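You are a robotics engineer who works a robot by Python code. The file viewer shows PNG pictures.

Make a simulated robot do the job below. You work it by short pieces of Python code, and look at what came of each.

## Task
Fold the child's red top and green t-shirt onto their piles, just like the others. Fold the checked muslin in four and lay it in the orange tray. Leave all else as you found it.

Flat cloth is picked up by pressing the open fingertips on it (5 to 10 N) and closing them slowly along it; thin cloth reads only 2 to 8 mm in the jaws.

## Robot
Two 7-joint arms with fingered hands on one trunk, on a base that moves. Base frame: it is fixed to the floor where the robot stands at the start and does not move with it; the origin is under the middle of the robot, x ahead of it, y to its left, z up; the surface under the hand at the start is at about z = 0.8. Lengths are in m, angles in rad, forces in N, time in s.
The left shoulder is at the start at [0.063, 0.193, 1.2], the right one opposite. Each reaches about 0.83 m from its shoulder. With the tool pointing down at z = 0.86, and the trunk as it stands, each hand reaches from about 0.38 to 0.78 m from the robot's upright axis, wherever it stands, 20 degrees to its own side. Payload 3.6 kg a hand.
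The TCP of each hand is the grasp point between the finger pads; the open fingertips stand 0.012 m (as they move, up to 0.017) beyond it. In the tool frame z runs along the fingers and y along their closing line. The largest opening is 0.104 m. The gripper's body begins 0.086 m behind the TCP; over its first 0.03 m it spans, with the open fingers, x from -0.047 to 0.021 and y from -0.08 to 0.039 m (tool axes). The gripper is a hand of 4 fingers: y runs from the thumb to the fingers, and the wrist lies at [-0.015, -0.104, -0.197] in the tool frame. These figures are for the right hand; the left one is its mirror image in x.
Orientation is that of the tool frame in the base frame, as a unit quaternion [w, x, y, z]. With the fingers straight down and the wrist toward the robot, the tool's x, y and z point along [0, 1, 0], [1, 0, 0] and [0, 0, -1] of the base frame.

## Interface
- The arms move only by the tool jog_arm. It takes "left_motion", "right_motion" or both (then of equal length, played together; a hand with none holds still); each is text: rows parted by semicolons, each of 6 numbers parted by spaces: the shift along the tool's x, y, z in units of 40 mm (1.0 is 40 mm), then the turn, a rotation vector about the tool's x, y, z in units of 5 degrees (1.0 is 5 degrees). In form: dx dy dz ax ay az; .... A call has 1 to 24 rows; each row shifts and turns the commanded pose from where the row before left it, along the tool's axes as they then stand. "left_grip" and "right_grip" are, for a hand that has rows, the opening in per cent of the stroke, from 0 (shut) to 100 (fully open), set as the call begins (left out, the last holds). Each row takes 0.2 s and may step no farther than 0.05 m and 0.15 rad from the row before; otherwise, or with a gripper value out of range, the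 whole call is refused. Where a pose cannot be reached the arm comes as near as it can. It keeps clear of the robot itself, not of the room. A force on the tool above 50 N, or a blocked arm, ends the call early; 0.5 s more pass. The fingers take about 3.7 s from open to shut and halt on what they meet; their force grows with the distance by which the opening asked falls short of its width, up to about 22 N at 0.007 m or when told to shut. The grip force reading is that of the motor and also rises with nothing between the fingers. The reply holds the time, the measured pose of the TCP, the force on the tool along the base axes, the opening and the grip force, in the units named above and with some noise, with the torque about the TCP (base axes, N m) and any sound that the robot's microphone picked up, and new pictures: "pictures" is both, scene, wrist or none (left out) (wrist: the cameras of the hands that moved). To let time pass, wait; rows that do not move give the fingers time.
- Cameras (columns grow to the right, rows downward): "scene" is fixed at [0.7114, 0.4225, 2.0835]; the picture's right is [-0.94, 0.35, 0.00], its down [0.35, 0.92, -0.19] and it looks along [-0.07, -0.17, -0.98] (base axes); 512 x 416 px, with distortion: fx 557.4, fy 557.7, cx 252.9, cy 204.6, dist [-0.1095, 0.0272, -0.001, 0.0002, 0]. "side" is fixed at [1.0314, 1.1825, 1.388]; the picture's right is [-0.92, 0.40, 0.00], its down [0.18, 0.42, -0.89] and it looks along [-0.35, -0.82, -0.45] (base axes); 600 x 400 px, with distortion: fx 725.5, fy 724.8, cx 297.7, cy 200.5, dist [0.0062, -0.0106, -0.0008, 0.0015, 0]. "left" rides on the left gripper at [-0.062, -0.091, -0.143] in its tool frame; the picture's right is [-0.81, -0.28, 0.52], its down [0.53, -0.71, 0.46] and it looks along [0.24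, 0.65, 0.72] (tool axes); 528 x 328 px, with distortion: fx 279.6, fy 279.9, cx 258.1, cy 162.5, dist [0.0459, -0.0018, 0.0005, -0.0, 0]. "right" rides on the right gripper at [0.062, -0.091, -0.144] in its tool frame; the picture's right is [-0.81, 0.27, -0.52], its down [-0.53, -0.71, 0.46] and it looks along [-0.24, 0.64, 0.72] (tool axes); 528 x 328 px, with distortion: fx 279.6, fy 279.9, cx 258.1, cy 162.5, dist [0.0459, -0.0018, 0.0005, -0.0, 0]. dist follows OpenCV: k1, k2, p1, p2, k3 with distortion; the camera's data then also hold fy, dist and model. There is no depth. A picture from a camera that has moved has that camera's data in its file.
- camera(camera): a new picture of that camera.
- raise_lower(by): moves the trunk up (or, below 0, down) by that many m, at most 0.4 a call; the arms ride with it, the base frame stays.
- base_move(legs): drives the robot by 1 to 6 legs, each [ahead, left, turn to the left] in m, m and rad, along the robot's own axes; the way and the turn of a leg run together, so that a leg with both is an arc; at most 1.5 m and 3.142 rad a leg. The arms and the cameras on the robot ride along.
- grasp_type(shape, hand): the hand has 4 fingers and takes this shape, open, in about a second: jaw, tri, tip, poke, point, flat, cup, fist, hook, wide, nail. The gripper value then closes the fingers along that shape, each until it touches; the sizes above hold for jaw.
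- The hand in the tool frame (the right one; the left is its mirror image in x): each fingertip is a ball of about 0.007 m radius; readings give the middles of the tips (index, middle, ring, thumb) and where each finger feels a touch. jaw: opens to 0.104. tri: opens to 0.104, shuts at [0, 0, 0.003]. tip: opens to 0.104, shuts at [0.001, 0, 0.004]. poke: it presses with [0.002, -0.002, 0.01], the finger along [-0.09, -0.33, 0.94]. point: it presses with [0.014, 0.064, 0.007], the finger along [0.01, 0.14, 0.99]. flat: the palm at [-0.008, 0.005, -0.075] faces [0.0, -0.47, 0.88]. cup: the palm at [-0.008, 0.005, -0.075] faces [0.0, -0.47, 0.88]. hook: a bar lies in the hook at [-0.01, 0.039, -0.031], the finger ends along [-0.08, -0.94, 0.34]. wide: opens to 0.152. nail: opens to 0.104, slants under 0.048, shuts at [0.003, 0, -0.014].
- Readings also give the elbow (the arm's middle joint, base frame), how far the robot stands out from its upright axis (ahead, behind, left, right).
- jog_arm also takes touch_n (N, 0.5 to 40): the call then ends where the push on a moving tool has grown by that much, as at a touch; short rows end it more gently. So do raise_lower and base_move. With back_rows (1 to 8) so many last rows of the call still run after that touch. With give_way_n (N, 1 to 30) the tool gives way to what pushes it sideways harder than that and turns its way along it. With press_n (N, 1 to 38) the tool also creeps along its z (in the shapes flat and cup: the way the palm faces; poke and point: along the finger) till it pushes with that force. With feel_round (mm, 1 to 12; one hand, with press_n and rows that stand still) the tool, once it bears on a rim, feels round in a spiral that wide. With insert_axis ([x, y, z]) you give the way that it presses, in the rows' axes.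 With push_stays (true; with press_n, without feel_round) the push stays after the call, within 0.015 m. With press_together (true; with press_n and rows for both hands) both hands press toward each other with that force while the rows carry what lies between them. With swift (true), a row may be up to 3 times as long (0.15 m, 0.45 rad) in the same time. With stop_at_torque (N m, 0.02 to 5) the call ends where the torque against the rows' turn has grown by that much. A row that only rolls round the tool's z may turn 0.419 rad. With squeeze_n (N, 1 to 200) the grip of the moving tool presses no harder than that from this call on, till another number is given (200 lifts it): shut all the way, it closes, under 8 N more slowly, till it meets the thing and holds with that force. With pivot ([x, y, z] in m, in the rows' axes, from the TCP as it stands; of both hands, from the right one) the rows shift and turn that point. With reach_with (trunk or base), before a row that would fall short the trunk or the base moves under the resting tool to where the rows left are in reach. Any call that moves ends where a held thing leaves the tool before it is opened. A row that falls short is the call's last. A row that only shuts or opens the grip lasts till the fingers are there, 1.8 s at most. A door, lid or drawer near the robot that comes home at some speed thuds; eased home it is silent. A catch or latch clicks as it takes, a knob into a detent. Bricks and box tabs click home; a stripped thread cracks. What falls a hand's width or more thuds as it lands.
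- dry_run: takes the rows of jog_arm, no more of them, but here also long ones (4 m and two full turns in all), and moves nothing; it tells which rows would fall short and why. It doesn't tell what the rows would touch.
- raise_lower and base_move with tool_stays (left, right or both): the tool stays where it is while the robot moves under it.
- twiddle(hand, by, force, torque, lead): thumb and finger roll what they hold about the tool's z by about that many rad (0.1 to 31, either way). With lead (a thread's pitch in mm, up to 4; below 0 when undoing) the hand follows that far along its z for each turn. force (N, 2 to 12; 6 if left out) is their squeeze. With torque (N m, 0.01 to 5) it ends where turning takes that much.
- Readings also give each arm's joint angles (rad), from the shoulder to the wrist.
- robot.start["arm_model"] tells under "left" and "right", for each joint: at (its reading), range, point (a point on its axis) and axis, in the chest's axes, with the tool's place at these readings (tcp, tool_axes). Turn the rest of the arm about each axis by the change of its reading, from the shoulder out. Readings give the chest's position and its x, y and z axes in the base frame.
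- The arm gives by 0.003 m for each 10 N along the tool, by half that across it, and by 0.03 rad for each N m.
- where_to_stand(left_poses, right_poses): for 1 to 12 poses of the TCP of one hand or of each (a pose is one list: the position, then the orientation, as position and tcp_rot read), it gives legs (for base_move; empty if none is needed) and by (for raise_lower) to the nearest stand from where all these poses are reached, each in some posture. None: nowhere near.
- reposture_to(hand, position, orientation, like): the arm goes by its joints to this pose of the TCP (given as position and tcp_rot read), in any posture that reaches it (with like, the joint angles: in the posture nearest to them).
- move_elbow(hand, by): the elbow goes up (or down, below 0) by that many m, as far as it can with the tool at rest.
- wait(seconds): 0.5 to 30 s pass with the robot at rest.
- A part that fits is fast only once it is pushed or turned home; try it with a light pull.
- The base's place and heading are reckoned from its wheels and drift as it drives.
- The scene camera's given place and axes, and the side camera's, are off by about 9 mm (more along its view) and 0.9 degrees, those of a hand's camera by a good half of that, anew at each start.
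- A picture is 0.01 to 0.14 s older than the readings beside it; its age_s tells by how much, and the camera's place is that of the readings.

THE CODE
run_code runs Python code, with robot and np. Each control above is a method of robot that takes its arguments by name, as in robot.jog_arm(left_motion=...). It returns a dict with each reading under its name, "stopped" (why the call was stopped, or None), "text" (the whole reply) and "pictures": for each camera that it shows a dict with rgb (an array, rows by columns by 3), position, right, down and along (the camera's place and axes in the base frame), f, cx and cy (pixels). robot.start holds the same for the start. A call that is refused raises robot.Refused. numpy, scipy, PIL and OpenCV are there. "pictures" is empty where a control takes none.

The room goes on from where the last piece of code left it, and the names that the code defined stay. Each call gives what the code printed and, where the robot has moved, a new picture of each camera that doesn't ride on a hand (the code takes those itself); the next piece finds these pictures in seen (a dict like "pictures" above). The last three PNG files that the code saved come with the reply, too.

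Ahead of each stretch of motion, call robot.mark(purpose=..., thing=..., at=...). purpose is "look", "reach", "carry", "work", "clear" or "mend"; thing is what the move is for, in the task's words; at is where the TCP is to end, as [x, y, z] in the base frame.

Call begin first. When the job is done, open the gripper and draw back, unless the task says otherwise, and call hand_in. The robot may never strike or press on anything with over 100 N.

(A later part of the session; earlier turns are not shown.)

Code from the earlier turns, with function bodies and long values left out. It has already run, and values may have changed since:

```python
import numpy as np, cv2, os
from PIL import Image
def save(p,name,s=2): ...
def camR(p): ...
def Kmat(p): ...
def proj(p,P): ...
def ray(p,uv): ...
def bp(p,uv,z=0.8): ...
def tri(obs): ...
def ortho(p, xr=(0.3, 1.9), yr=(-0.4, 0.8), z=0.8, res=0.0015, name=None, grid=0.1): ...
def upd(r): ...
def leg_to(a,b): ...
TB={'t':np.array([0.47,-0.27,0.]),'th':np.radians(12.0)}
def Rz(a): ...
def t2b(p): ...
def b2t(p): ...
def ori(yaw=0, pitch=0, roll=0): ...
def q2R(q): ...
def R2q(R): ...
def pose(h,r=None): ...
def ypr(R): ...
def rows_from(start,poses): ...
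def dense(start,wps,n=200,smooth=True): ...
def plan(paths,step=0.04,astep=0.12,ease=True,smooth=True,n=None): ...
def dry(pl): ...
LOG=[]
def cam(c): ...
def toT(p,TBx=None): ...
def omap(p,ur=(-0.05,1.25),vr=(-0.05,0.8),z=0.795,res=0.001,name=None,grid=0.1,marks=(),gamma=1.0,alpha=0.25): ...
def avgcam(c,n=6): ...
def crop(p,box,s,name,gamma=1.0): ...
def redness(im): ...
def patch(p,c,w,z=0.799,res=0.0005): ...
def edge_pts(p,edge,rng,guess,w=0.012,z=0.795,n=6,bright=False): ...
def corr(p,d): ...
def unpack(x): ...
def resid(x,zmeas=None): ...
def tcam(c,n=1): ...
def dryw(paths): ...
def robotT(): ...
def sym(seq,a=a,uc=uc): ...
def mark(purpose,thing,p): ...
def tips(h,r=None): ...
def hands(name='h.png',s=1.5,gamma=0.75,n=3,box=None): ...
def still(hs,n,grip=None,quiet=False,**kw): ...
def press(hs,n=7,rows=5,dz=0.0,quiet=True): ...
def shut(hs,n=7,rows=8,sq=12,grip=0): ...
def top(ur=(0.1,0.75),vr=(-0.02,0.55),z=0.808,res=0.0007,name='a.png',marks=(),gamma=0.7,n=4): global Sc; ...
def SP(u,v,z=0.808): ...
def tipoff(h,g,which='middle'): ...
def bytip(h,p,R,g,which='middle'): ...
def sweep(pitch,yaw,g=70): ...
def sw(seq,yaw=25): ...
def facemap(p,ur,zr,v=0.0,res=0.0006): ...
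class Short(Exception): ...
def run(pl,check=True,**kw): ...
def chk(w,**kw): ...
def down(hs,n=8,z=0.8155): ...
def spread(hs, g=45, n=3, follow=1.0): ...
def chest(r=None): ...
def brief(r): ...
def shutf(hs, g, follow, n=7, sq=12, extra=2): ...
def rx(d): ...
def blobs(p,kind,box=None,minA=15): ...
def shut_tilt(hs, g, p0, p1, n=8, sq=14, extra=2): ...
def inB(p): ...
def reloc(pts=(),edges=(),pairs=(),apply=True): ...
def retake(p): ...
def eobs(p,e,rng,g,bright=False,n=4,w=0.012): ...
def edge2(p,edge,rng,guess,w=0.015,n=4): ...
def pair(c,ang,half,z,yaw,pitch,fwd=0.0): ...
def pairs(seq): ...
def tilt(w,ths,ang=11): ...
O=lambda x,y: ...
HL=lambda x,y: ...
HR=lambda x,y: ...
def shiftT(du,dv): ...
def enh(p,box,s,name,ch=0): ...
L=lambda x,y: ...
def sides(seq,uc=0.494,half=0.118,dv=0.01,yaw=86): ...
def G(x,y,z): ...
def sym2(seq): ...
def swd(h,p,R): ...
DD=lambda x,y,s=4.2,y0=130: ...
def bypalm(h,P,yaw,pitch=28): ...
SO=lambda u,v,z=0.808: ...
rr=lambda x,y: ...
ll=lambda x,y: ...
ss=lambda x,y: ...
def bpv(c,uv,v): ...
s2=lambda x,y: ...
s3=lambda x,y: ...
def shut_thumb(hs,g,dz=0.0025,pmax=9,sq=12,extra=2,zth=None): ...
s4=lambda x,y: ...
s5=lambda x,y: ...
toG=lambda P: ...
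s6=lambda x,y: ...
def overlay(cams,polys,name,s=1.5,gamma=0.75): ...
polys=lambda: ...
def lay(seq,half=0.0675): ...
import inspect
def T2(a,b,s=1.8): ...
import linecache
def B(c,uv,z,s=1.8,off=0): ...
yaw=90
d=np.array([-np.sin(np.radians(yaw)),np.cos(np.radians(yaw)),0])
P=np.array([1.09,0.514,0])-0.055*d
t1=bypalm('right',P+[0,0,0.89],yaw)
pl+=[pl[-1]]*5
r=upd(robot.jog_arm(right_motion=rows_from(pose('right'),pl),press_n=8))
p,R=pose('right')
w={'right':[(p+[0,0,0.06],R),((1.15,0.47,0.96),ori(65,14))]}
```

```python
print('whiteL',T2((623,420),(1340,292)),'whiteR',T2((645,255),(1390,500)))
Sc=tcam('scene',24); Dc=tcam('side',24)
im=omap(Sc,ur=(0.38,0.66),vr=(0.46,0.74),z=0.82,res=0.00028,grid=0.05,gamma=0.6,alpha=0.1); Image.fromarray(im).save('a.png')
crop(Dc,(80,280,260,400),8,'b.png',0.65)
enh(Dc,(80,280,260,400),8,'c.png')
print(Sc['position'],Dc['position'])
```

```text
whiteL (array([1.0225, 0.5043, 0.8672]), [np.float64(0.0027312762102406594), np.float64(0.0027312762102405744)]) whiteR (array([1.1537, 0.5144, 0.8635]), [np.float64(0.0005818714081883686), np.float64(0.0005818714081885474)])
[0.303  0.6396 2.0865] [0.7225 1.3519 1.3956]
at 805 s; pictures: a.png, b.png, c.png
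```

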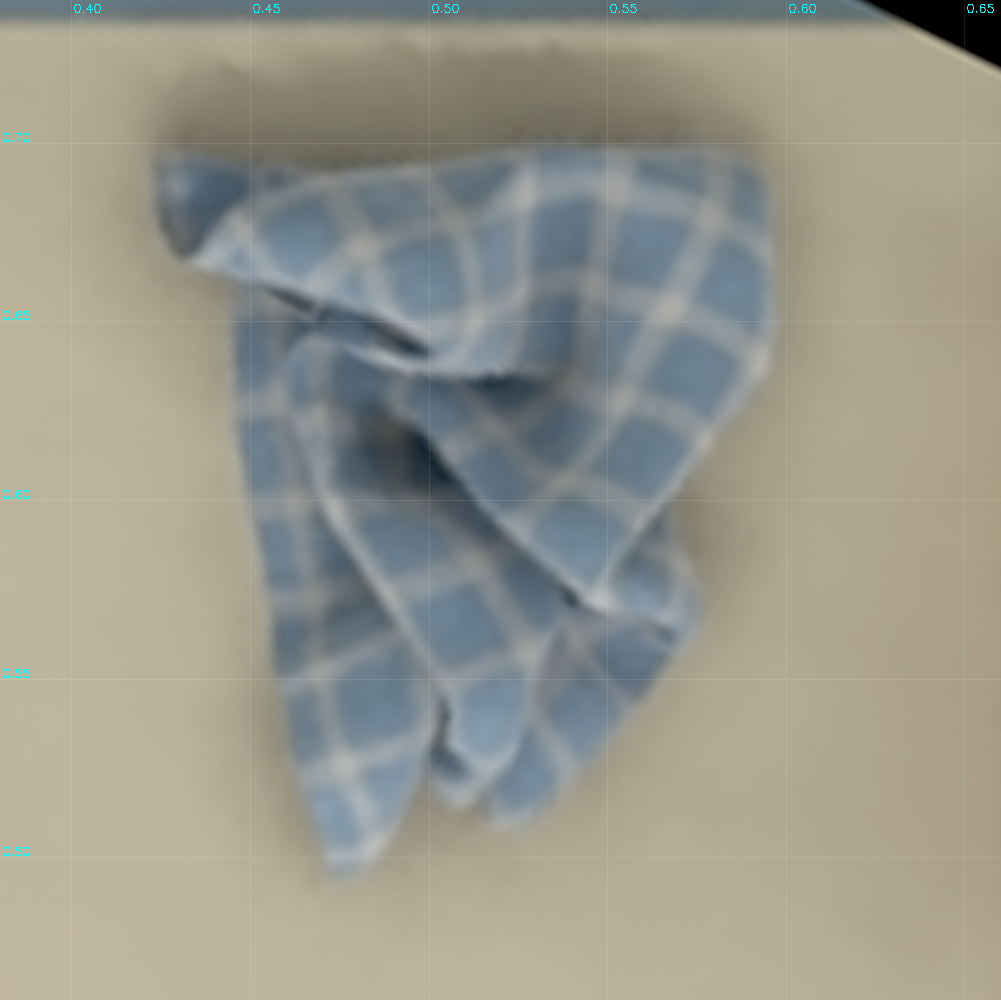

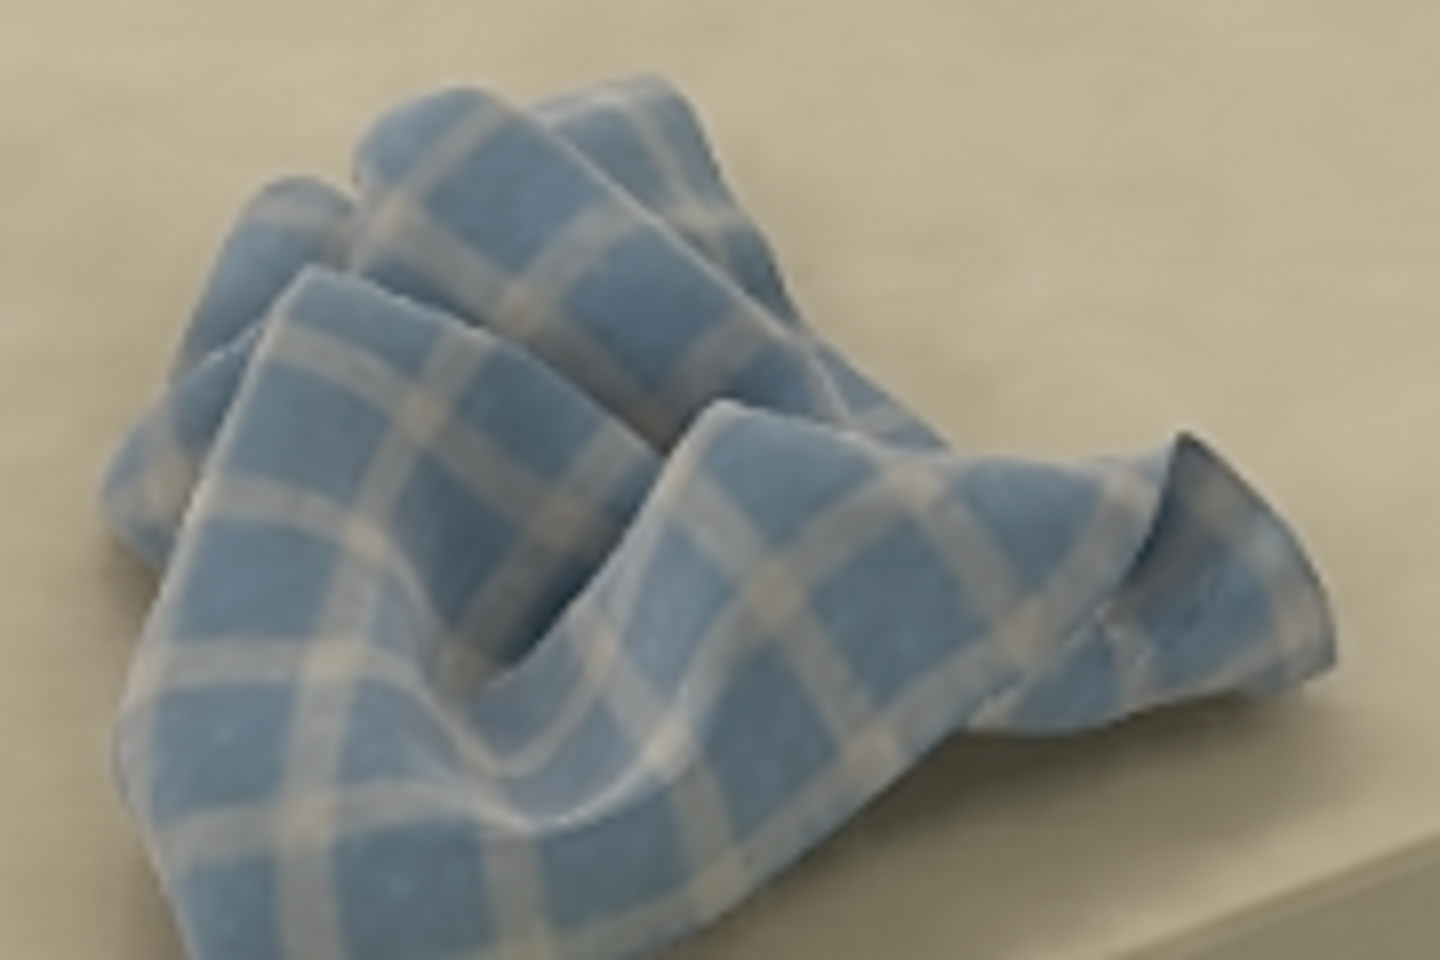

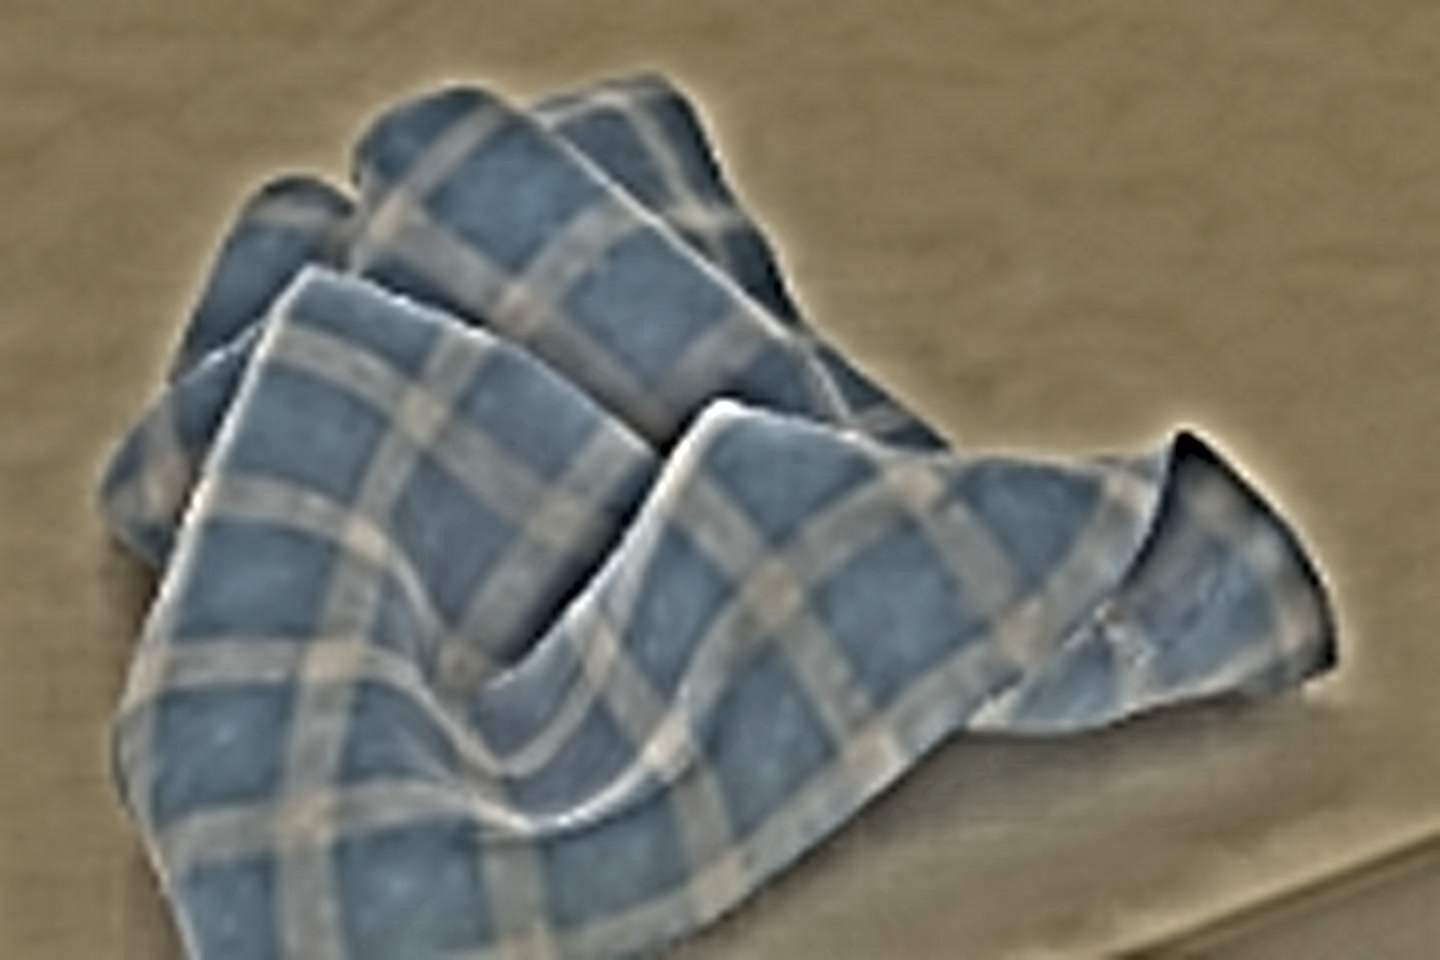

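```python
Rc=tcam('right',16)
crop(Rc,(165,0,265,80),12,'a.png',0.6)
crop(Sc,(115,275,225,400),9,'b.png',0.6)
def DP(x,y): return (Dc,((x+0.5)/8+80-0.5,(y+0.5)/8+280-0.5))
def SP(x,y,z=0.82): return (Sc,proj(Sc,np.array([[0.38+x*0.00028,0.74-y*0.00028,z]]))[0])
for nm,a,b in [('A',DP(1335,665),SP(155,155)),('curl',DP(1185,435),SP(187,260)),('peak',DP(720,402),SP(465,365)),('pt',DP(315,265),SP(600,605)),('side',DP(115,740),SP(770,360)),('tipL',DP(655,75),SP(340,875)),('tipM',DP(455,88),SP(485,765)),('tipR',DP(300,178),SP(505,820)),('x1',DP(875,752),SP(445,175)),('x2',DP(315,822),SP(668,308)),('x3',DP(775,585),SP(362,245)),('x4',DP(420,405),SP(570,485)),('x5',DP(335,660),SP(622,392))]:
    X,e=tri([a,b]); print(nm,np.round(X,3),round(e[0],4))
```

```text
A [0.423 0.698 0.806] 0.002
curl [0.431 0.667 0.833] 0.0002
peak [0.501 0.64  0.849] 0.0046
pt [0.541 0.573 0.847] 0.0016
side [0.595 0.639 0.821] 0.0005
tipL [0.467 0.498 0.816] 0.0094
tipM [0.507 0.53  0.845] 0.0049
tipR [0.523 0.51  0.82 ] 0.0019
x1 [0.5   0.693 0.818] 0.005
x2 [0.57  0.654 0.806] 0.0001
x3 [0.489 0.667 0.827] 0.0097
x4 [0.535 0.605 0.838] 0.0012
x5 [0.557 0.63  0.814] 0.0015
at 805 s; pictures: a.png, b.png
```

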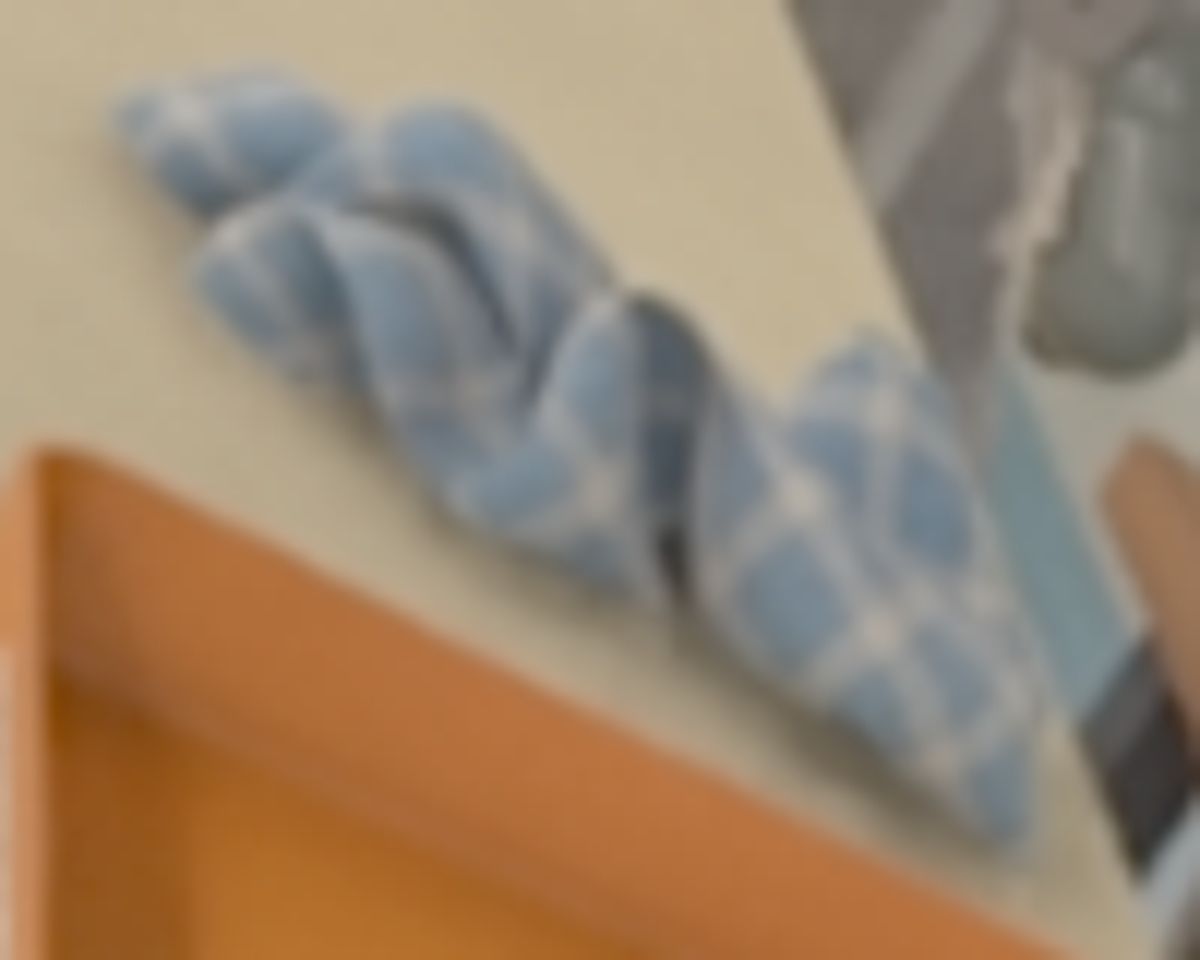

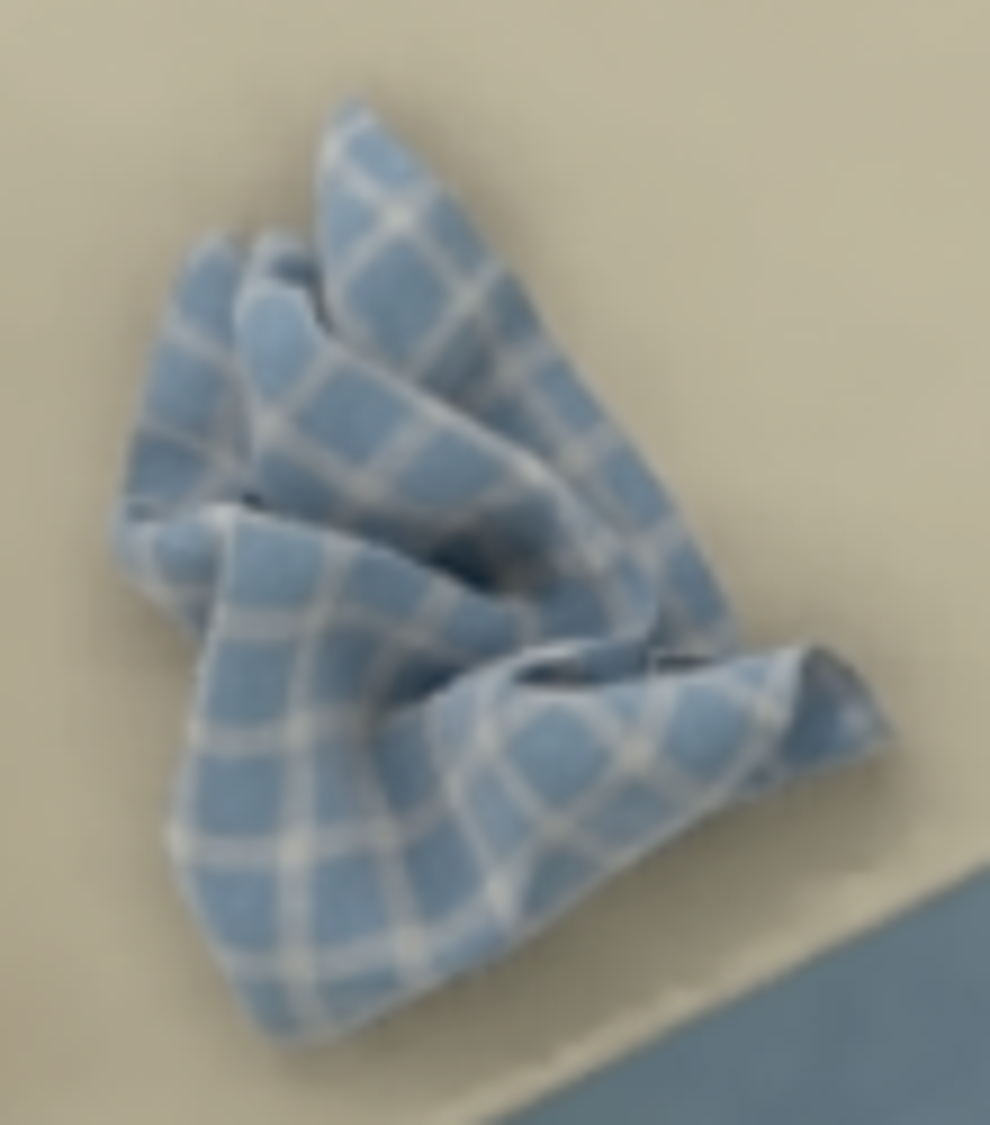

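```python
for i,t in enumerate(LOG):
    if 'scan' in t: print(i,[l for l in t.split('\n') if 'scan' in l or 'robot x' in l or 'stands' in l or 'trunk' in l])
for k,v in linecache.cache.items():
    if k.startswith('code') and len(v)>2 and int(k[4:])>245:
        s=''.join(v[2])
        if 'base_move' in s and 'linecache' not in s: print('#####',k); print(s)
def BP(p,R):
    Rb=Rz(TB['th'])*R; q=Rb.as_quat(); return [*map(float,t2b(p)),float(q[3]),*map(float,q[:3])]
def wts(L=None,R=None):
    kw={}
    if L: kw['left_poses']=[BP(*x) for x in L]
    if R: kw['right_poses']=[BP(*x) for x in R]
    r=robot.where_to_stand(**kw); return r['text']
for pt in (0,10,20):
    print(pt,wts([((0.43,0.69,0.813),ori(-10,pt))],[((0.58,0.685,0.813),ori(10,pt))]))
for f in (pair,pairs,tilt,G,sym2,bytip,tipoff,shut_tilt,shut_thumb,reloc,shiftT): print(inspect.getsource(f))
```

```text
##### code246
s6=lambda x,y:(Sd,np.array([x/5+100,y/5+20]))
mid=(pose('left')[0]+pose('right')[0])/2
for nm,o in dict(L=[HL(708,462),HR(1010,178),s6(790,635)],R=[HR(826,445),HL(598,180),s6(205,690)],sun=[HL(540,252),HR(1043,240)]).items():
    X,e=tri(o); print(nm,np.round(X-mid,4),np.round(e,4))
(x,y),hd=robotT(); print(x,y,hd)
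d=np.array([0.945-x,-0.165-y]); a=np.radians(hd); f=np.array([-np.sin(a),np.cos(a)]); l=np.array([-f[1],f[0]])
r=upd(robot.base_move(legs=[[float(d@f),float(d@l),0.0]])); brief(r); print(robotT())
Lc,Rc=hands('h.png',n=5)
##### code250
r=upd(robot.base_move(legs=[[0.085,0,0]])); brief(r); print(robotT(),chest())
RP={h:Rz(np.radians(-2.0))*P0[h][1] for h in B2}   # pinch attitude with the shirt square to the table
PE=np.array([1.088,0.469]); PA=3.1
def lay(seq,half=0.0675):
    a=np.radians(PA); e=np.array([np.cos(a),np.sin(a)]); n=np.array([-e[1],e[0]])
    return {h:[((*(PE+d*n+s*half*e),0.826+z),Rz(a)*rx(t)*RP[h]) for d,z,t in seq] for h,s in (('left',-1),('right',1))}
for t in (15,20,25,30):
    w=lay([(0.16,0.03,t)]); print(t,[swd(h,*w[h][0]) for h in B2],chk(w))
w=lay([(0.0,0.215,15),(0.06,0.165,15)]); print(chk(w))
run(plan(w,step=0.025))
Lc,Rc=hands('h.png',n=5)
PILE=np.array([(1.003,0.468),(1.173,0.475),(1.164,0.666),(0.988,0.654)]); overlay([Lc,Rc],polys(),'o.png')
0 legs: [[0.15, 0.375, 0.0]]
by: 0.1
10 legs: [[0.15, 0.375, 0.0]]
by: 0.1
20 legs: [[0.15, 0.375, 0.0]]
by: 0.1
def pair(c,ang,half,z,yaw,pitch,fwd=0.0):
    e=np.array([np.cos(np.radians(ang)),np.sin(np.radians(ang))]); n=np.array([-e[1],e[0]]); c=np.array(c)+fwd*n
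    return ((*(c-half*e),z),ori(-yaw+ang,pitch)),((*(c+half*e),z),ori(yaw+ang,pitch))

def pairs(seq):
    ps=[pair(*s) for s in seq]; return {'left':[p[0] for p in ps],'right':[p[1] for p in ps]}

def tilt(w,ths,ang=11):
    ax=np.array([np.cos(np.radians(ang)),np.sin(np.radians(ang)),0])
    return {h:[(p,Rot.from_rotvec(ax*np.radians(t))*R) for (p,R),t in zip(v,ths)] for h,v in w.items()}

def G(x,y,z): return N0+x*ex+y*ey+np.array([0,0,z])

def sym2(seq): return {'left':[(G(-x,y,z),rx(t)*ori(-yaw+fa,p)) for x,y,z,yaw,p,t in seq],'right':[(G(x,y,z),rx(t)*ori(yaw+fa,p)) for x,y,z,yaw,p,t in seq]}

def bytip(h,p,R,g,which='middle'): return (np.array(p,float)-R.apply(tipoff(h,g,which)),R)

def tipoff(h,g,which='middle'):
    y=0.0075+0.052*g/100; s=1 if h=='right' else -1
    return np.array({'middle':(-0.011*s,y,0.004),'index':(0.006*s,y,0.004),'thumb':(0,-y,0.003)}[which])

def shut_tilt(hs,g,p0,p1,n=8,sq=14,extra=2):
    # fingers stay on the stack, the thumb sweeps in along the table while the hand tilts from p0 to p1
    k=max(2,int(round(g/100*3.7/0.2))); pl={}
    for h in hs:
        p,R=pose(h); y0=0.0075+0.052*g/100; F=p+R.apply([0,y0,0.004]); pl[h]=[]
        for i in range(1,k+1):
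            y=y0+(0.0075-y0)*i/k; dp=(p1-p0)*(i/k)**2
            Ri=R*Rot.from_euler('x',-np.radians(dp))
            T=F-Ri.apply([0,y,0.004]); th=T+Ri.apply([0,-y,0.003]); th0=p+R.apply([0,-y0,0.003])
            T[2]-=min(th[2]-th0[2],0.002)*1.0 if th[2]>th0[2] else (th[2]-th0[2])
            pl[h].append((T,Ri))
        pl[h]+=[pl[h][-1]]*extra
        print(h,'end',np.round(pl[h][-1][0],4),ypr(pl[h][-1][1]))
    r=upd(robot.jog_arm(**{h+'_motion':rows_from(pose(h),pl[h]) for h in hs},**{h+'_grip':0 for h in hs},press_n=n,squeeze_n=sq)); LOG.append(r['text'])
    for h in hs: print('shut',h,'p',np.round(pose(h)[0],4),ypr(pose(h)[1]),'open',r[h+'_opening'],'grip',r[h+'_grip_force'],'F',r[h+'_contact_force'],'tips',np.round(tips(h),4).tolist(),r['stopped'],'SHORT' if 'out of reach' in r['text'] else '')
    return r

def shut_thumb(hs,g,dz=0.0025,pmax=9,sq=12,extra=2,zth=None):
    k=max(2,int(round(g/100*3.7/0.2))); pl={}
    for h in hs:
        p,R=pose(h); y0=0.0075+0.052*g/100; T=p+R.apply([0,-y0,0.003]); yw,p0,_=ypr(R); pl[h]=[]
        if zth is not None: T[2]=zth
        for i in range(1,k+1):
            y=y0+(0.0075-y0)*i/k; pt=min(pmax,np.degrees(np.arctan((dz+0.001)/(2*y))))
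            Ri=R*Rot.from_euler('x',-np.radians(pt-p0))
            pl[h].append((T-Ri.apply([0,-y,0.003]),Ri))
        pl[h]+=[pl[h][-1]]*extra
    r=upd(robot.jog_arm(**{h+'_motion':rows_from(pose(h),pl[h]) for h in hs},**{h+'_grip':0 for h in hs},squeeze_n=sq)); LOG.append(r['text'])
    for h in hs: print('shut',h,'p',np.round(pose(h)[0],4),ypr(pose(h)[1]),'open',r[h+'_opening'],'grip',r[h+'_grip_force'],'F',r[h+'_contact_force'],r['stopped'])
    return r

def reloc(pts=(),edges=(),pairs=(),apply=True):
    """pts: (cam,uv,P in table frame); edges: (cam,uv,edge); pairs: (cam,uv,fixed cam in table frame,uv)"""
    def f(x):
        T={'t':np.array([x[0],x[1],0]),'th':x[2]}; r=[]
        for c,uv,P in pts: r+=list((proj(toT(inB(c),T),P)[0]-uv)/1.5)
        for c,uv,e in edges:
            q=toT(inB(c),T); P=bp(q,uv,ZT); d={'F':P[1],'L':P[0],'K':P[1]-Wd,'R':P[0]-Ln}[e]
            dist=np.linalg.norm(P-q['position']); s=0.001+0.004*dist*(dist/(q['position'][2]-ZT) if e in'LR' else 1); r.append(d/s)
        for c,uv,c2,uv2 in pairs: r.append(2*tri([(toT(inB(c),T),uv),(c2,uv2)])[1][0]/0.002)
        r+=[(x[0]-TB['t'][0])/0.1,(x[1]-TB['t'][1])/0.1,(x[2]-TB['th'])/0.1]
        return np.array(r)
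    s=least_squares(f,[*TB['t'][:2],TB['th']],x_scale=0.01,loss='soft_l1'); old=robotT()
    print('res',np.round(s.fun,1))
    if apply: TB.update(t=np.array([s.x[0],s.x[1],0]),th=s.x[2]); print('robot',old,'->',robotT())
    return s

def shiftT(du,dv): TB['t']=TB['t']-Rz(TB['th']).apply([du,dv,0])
at 805 s; pictures: scene, side
```

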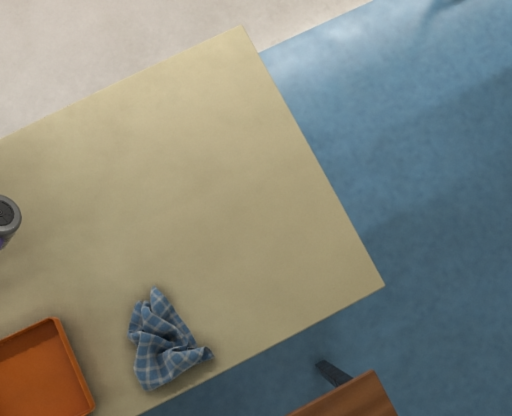

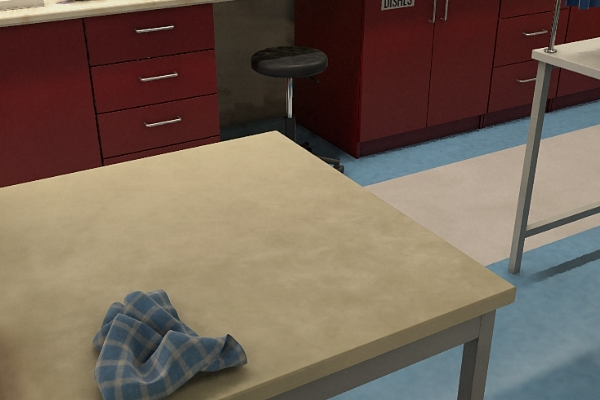

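```python
(x,y),hd=robotT()
def rel(p,R,base=(0.507,-0.131),h0=0.0):
    a=np.radians(hd-h0); q=np.array([p[0]-base[0],p[1]-base[1],0]); q=Rz(a).apply(q)+[x,y,p[2]]
    return q,Rz(a)*R
for yaw,pt in ((10,5),(10,10),(10,15),(25,10),(25,15),(40,15)):
    w={'left':[rel((0.40,0.55,1.0),ori(-yaw,5)),rel((0.435,0.685,0.86),ori(-yaw,pt)),rel((0.435,0.685,0.813),ori(-yaw,pt))],'right':[rel((0.62,0.55,1.0),ori(yaw,5)),rel((0.578,0.68,0.86),ori(yaw,pt)),rel((0.578,0.68,0.813),ori(yaw,pt))]}
    print(yaw,pt,[swd(h,*w[h][-1]) for h in w],chk(w))
```

```text
10 5 [0.616, 0.609] left hand would fall short: row 14 (row 14: the arm is stretched; short by 0.019 m and 0.0 rad; the last pose is in reach with the trunk moved by -0.05 m; with reach_with | right hand would fall short: row 14 (row 14: the arm is stretched; short by 0.006 m and 0.0 rad; the last pose is in reach with the trunk moved by -0.05 m; with reach_wit
10 10 [0.601, 0.595] every row is in reach
10 15 [0.588, 0.581] every row is in reach
25 10 [0.611, 0.606] left hand would fall short: row 12 (row 12: the arm is stretched; short by 0.011 m and 0.0 rad; the last pose is in reach with the trunk moved by -0.05 m; with reach_with | right hand would fall short: row 14 (row 14: the arm is stretched; short by 0.009 m and 0.0 rad; the last pose is in reach with the trunk moved by -0.05 m; with reach_wit
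25 15 [0.599, 0.593] every row is in reach
40 15 [0.622, 0.616] left hand would fall short: row 9, 10 (row 9: the arm is stretched; short by 0.005 m and 0.0 rad; the last pose is in reach with the trunk moved by -0.1 m; with reach_wit | right hand would fall short: row 10 (row 10: the arm is stretched; short by 0.035 m and 0.035 rad; the last pose is in reach with the trunk moved by -0.05 m; with reach_w
at 805 s; pictures: scene, side
```

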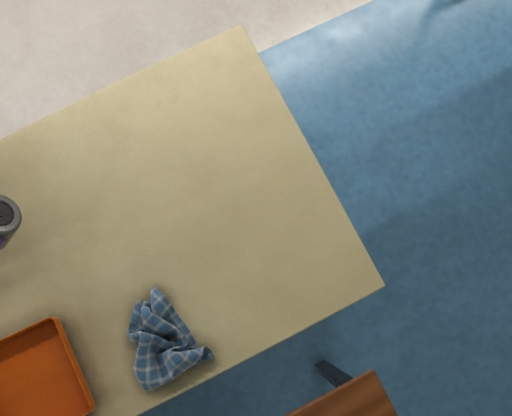

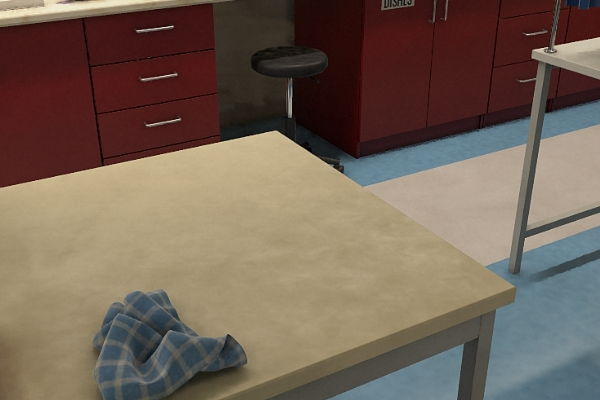

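```python
mark('reach','checked muslin',(0.51,0.56,0.98))
r=upd(robot.grasp_type(shape='jaw',hand='right'))
w={'left':[rel((0.385,0.55,0.985),ori(-15,6))],'right':[rel((0.63,0.55,0.985),ori(15,6))]}
print(chk(w)); r=run(plan(w,step=0.04),grip={'left':38,'right':38})
eR=b2t(r['right_elbow']); assert eR[2]>0.975,eR
d=np.array([0.507-x,-0.131-y]); a=np.radians(hd); f=np.array([-np.sin(a),np.cos(a)]); l=np.array([-f[1],f[0]])
print(d@f,d@l)
```

```text
every row is in reach
t=808.1 stopped=None
  left: p=[0.812  0.5518 0.9858] ypr=[-13.3   5.7   0.1] F=[ 0.2 -0.   0.2] open=0.04 grip=0.0
  right: p=[1.0569 0.5598 0.9861] ypr=[16.6  6.5  0.1] F=[ 0.6  0.5 -0.1] open=0.0402 grip=0.0 
  left joints allow a turn about the tool's z of: [1.222, -1.745] | right joints allow a turn about the tool's z of: [1.92, -1.222] | stops so far: 1
  elbows [0.626 0.243 1.009] [1.278 0.255 1.033] trunk [-0.277, 0.259]
0.008167969668092547 0.4488747255085376
at 808 s; pictures: scene, side
```

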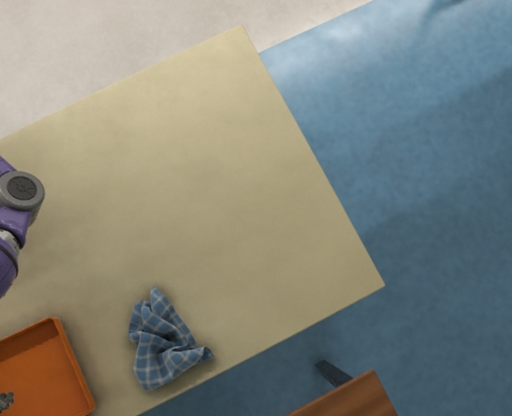

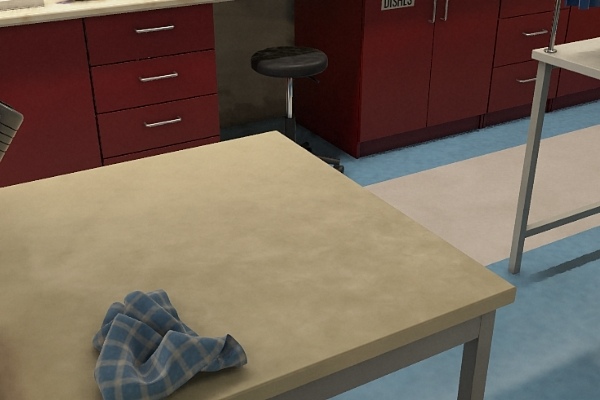

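```python
TL,TR=hands('a.png',s=1.8,n=8)
r=upd(robot.base_move(legs=[[float(d@f),float(d@l),float(-a)]])); LOG.append(r['text']); brief(r); print(r['stopped'],robotT(),chest())
Lc,Rc=hands('h.png',s=1.8,n=10)
```

```text
t=812.6 stopped=None
  left: p=[0.3937 0.5601 0.9853] ypr=[-15.7   5.7   0.2] F=[0.1 0.2 0. ] open=0.04 grip=0.1
  right: p=[0.6386 0.5583 0.9857] ypr=[14.5  6.4  0. ] F=[0.7 0.2 0.1] open=0.0402 grip=0.0 
  stops so far: 1
  elbows [0.195 0.26  1.008] [0.848 0.245 1.033] trunk [-0.277, 0.259]
None (array([ 0.5065, -0.1225]), np.float64(-0.5744817282468802)) (array([ 0.5066, -0.0455,  1.0608]), np.float64(35.37321163659102), {'left': array([ 0.3141, -0.0277,  1.0493]), 'right': array([ 0.6993, -0.0306,  1.0492])})
at 813 s; pictures: scene, side, a.png, h.png
```

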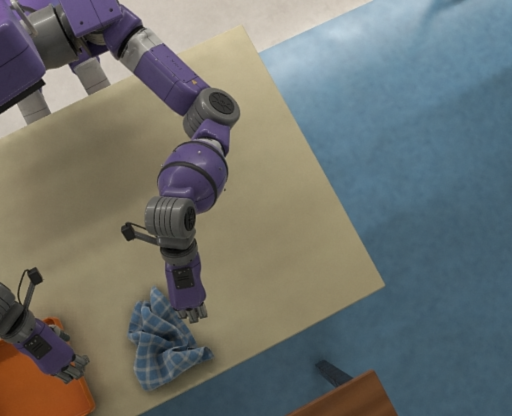

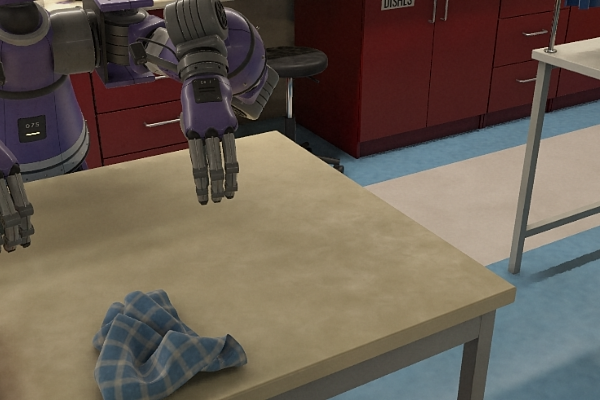

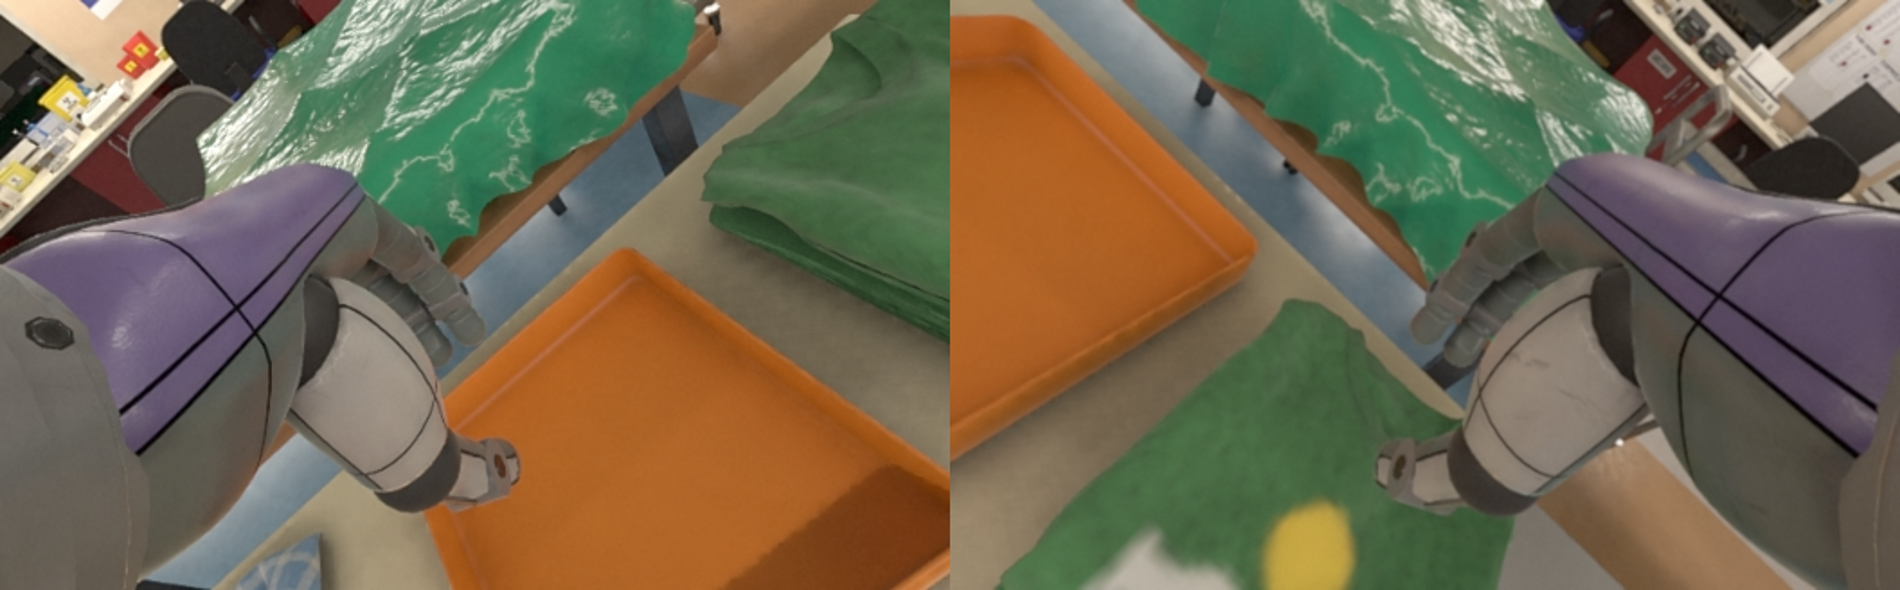

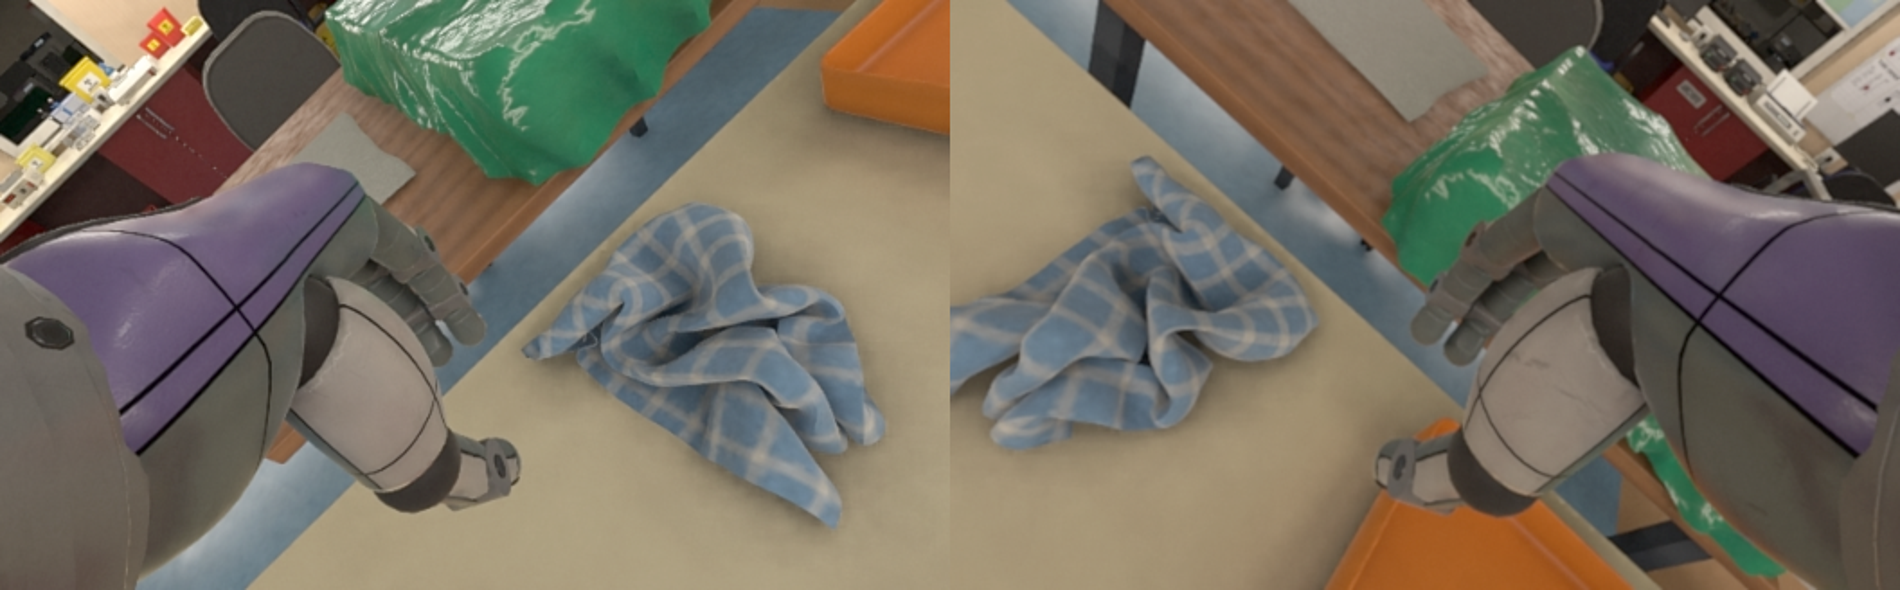

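```python
Lc=tcam('left',20); Rc=tcam('right',20)
crop(Lc,(280,100,500,300),6,'a.png',0.7); crop(Rc,(0,75,215,260),6,'b.png',0.7)
enh(Rc,(0,75,215,260),6,'c.png')
```

```text
at 813 s; pictures: a.png, b.png, c.png
```

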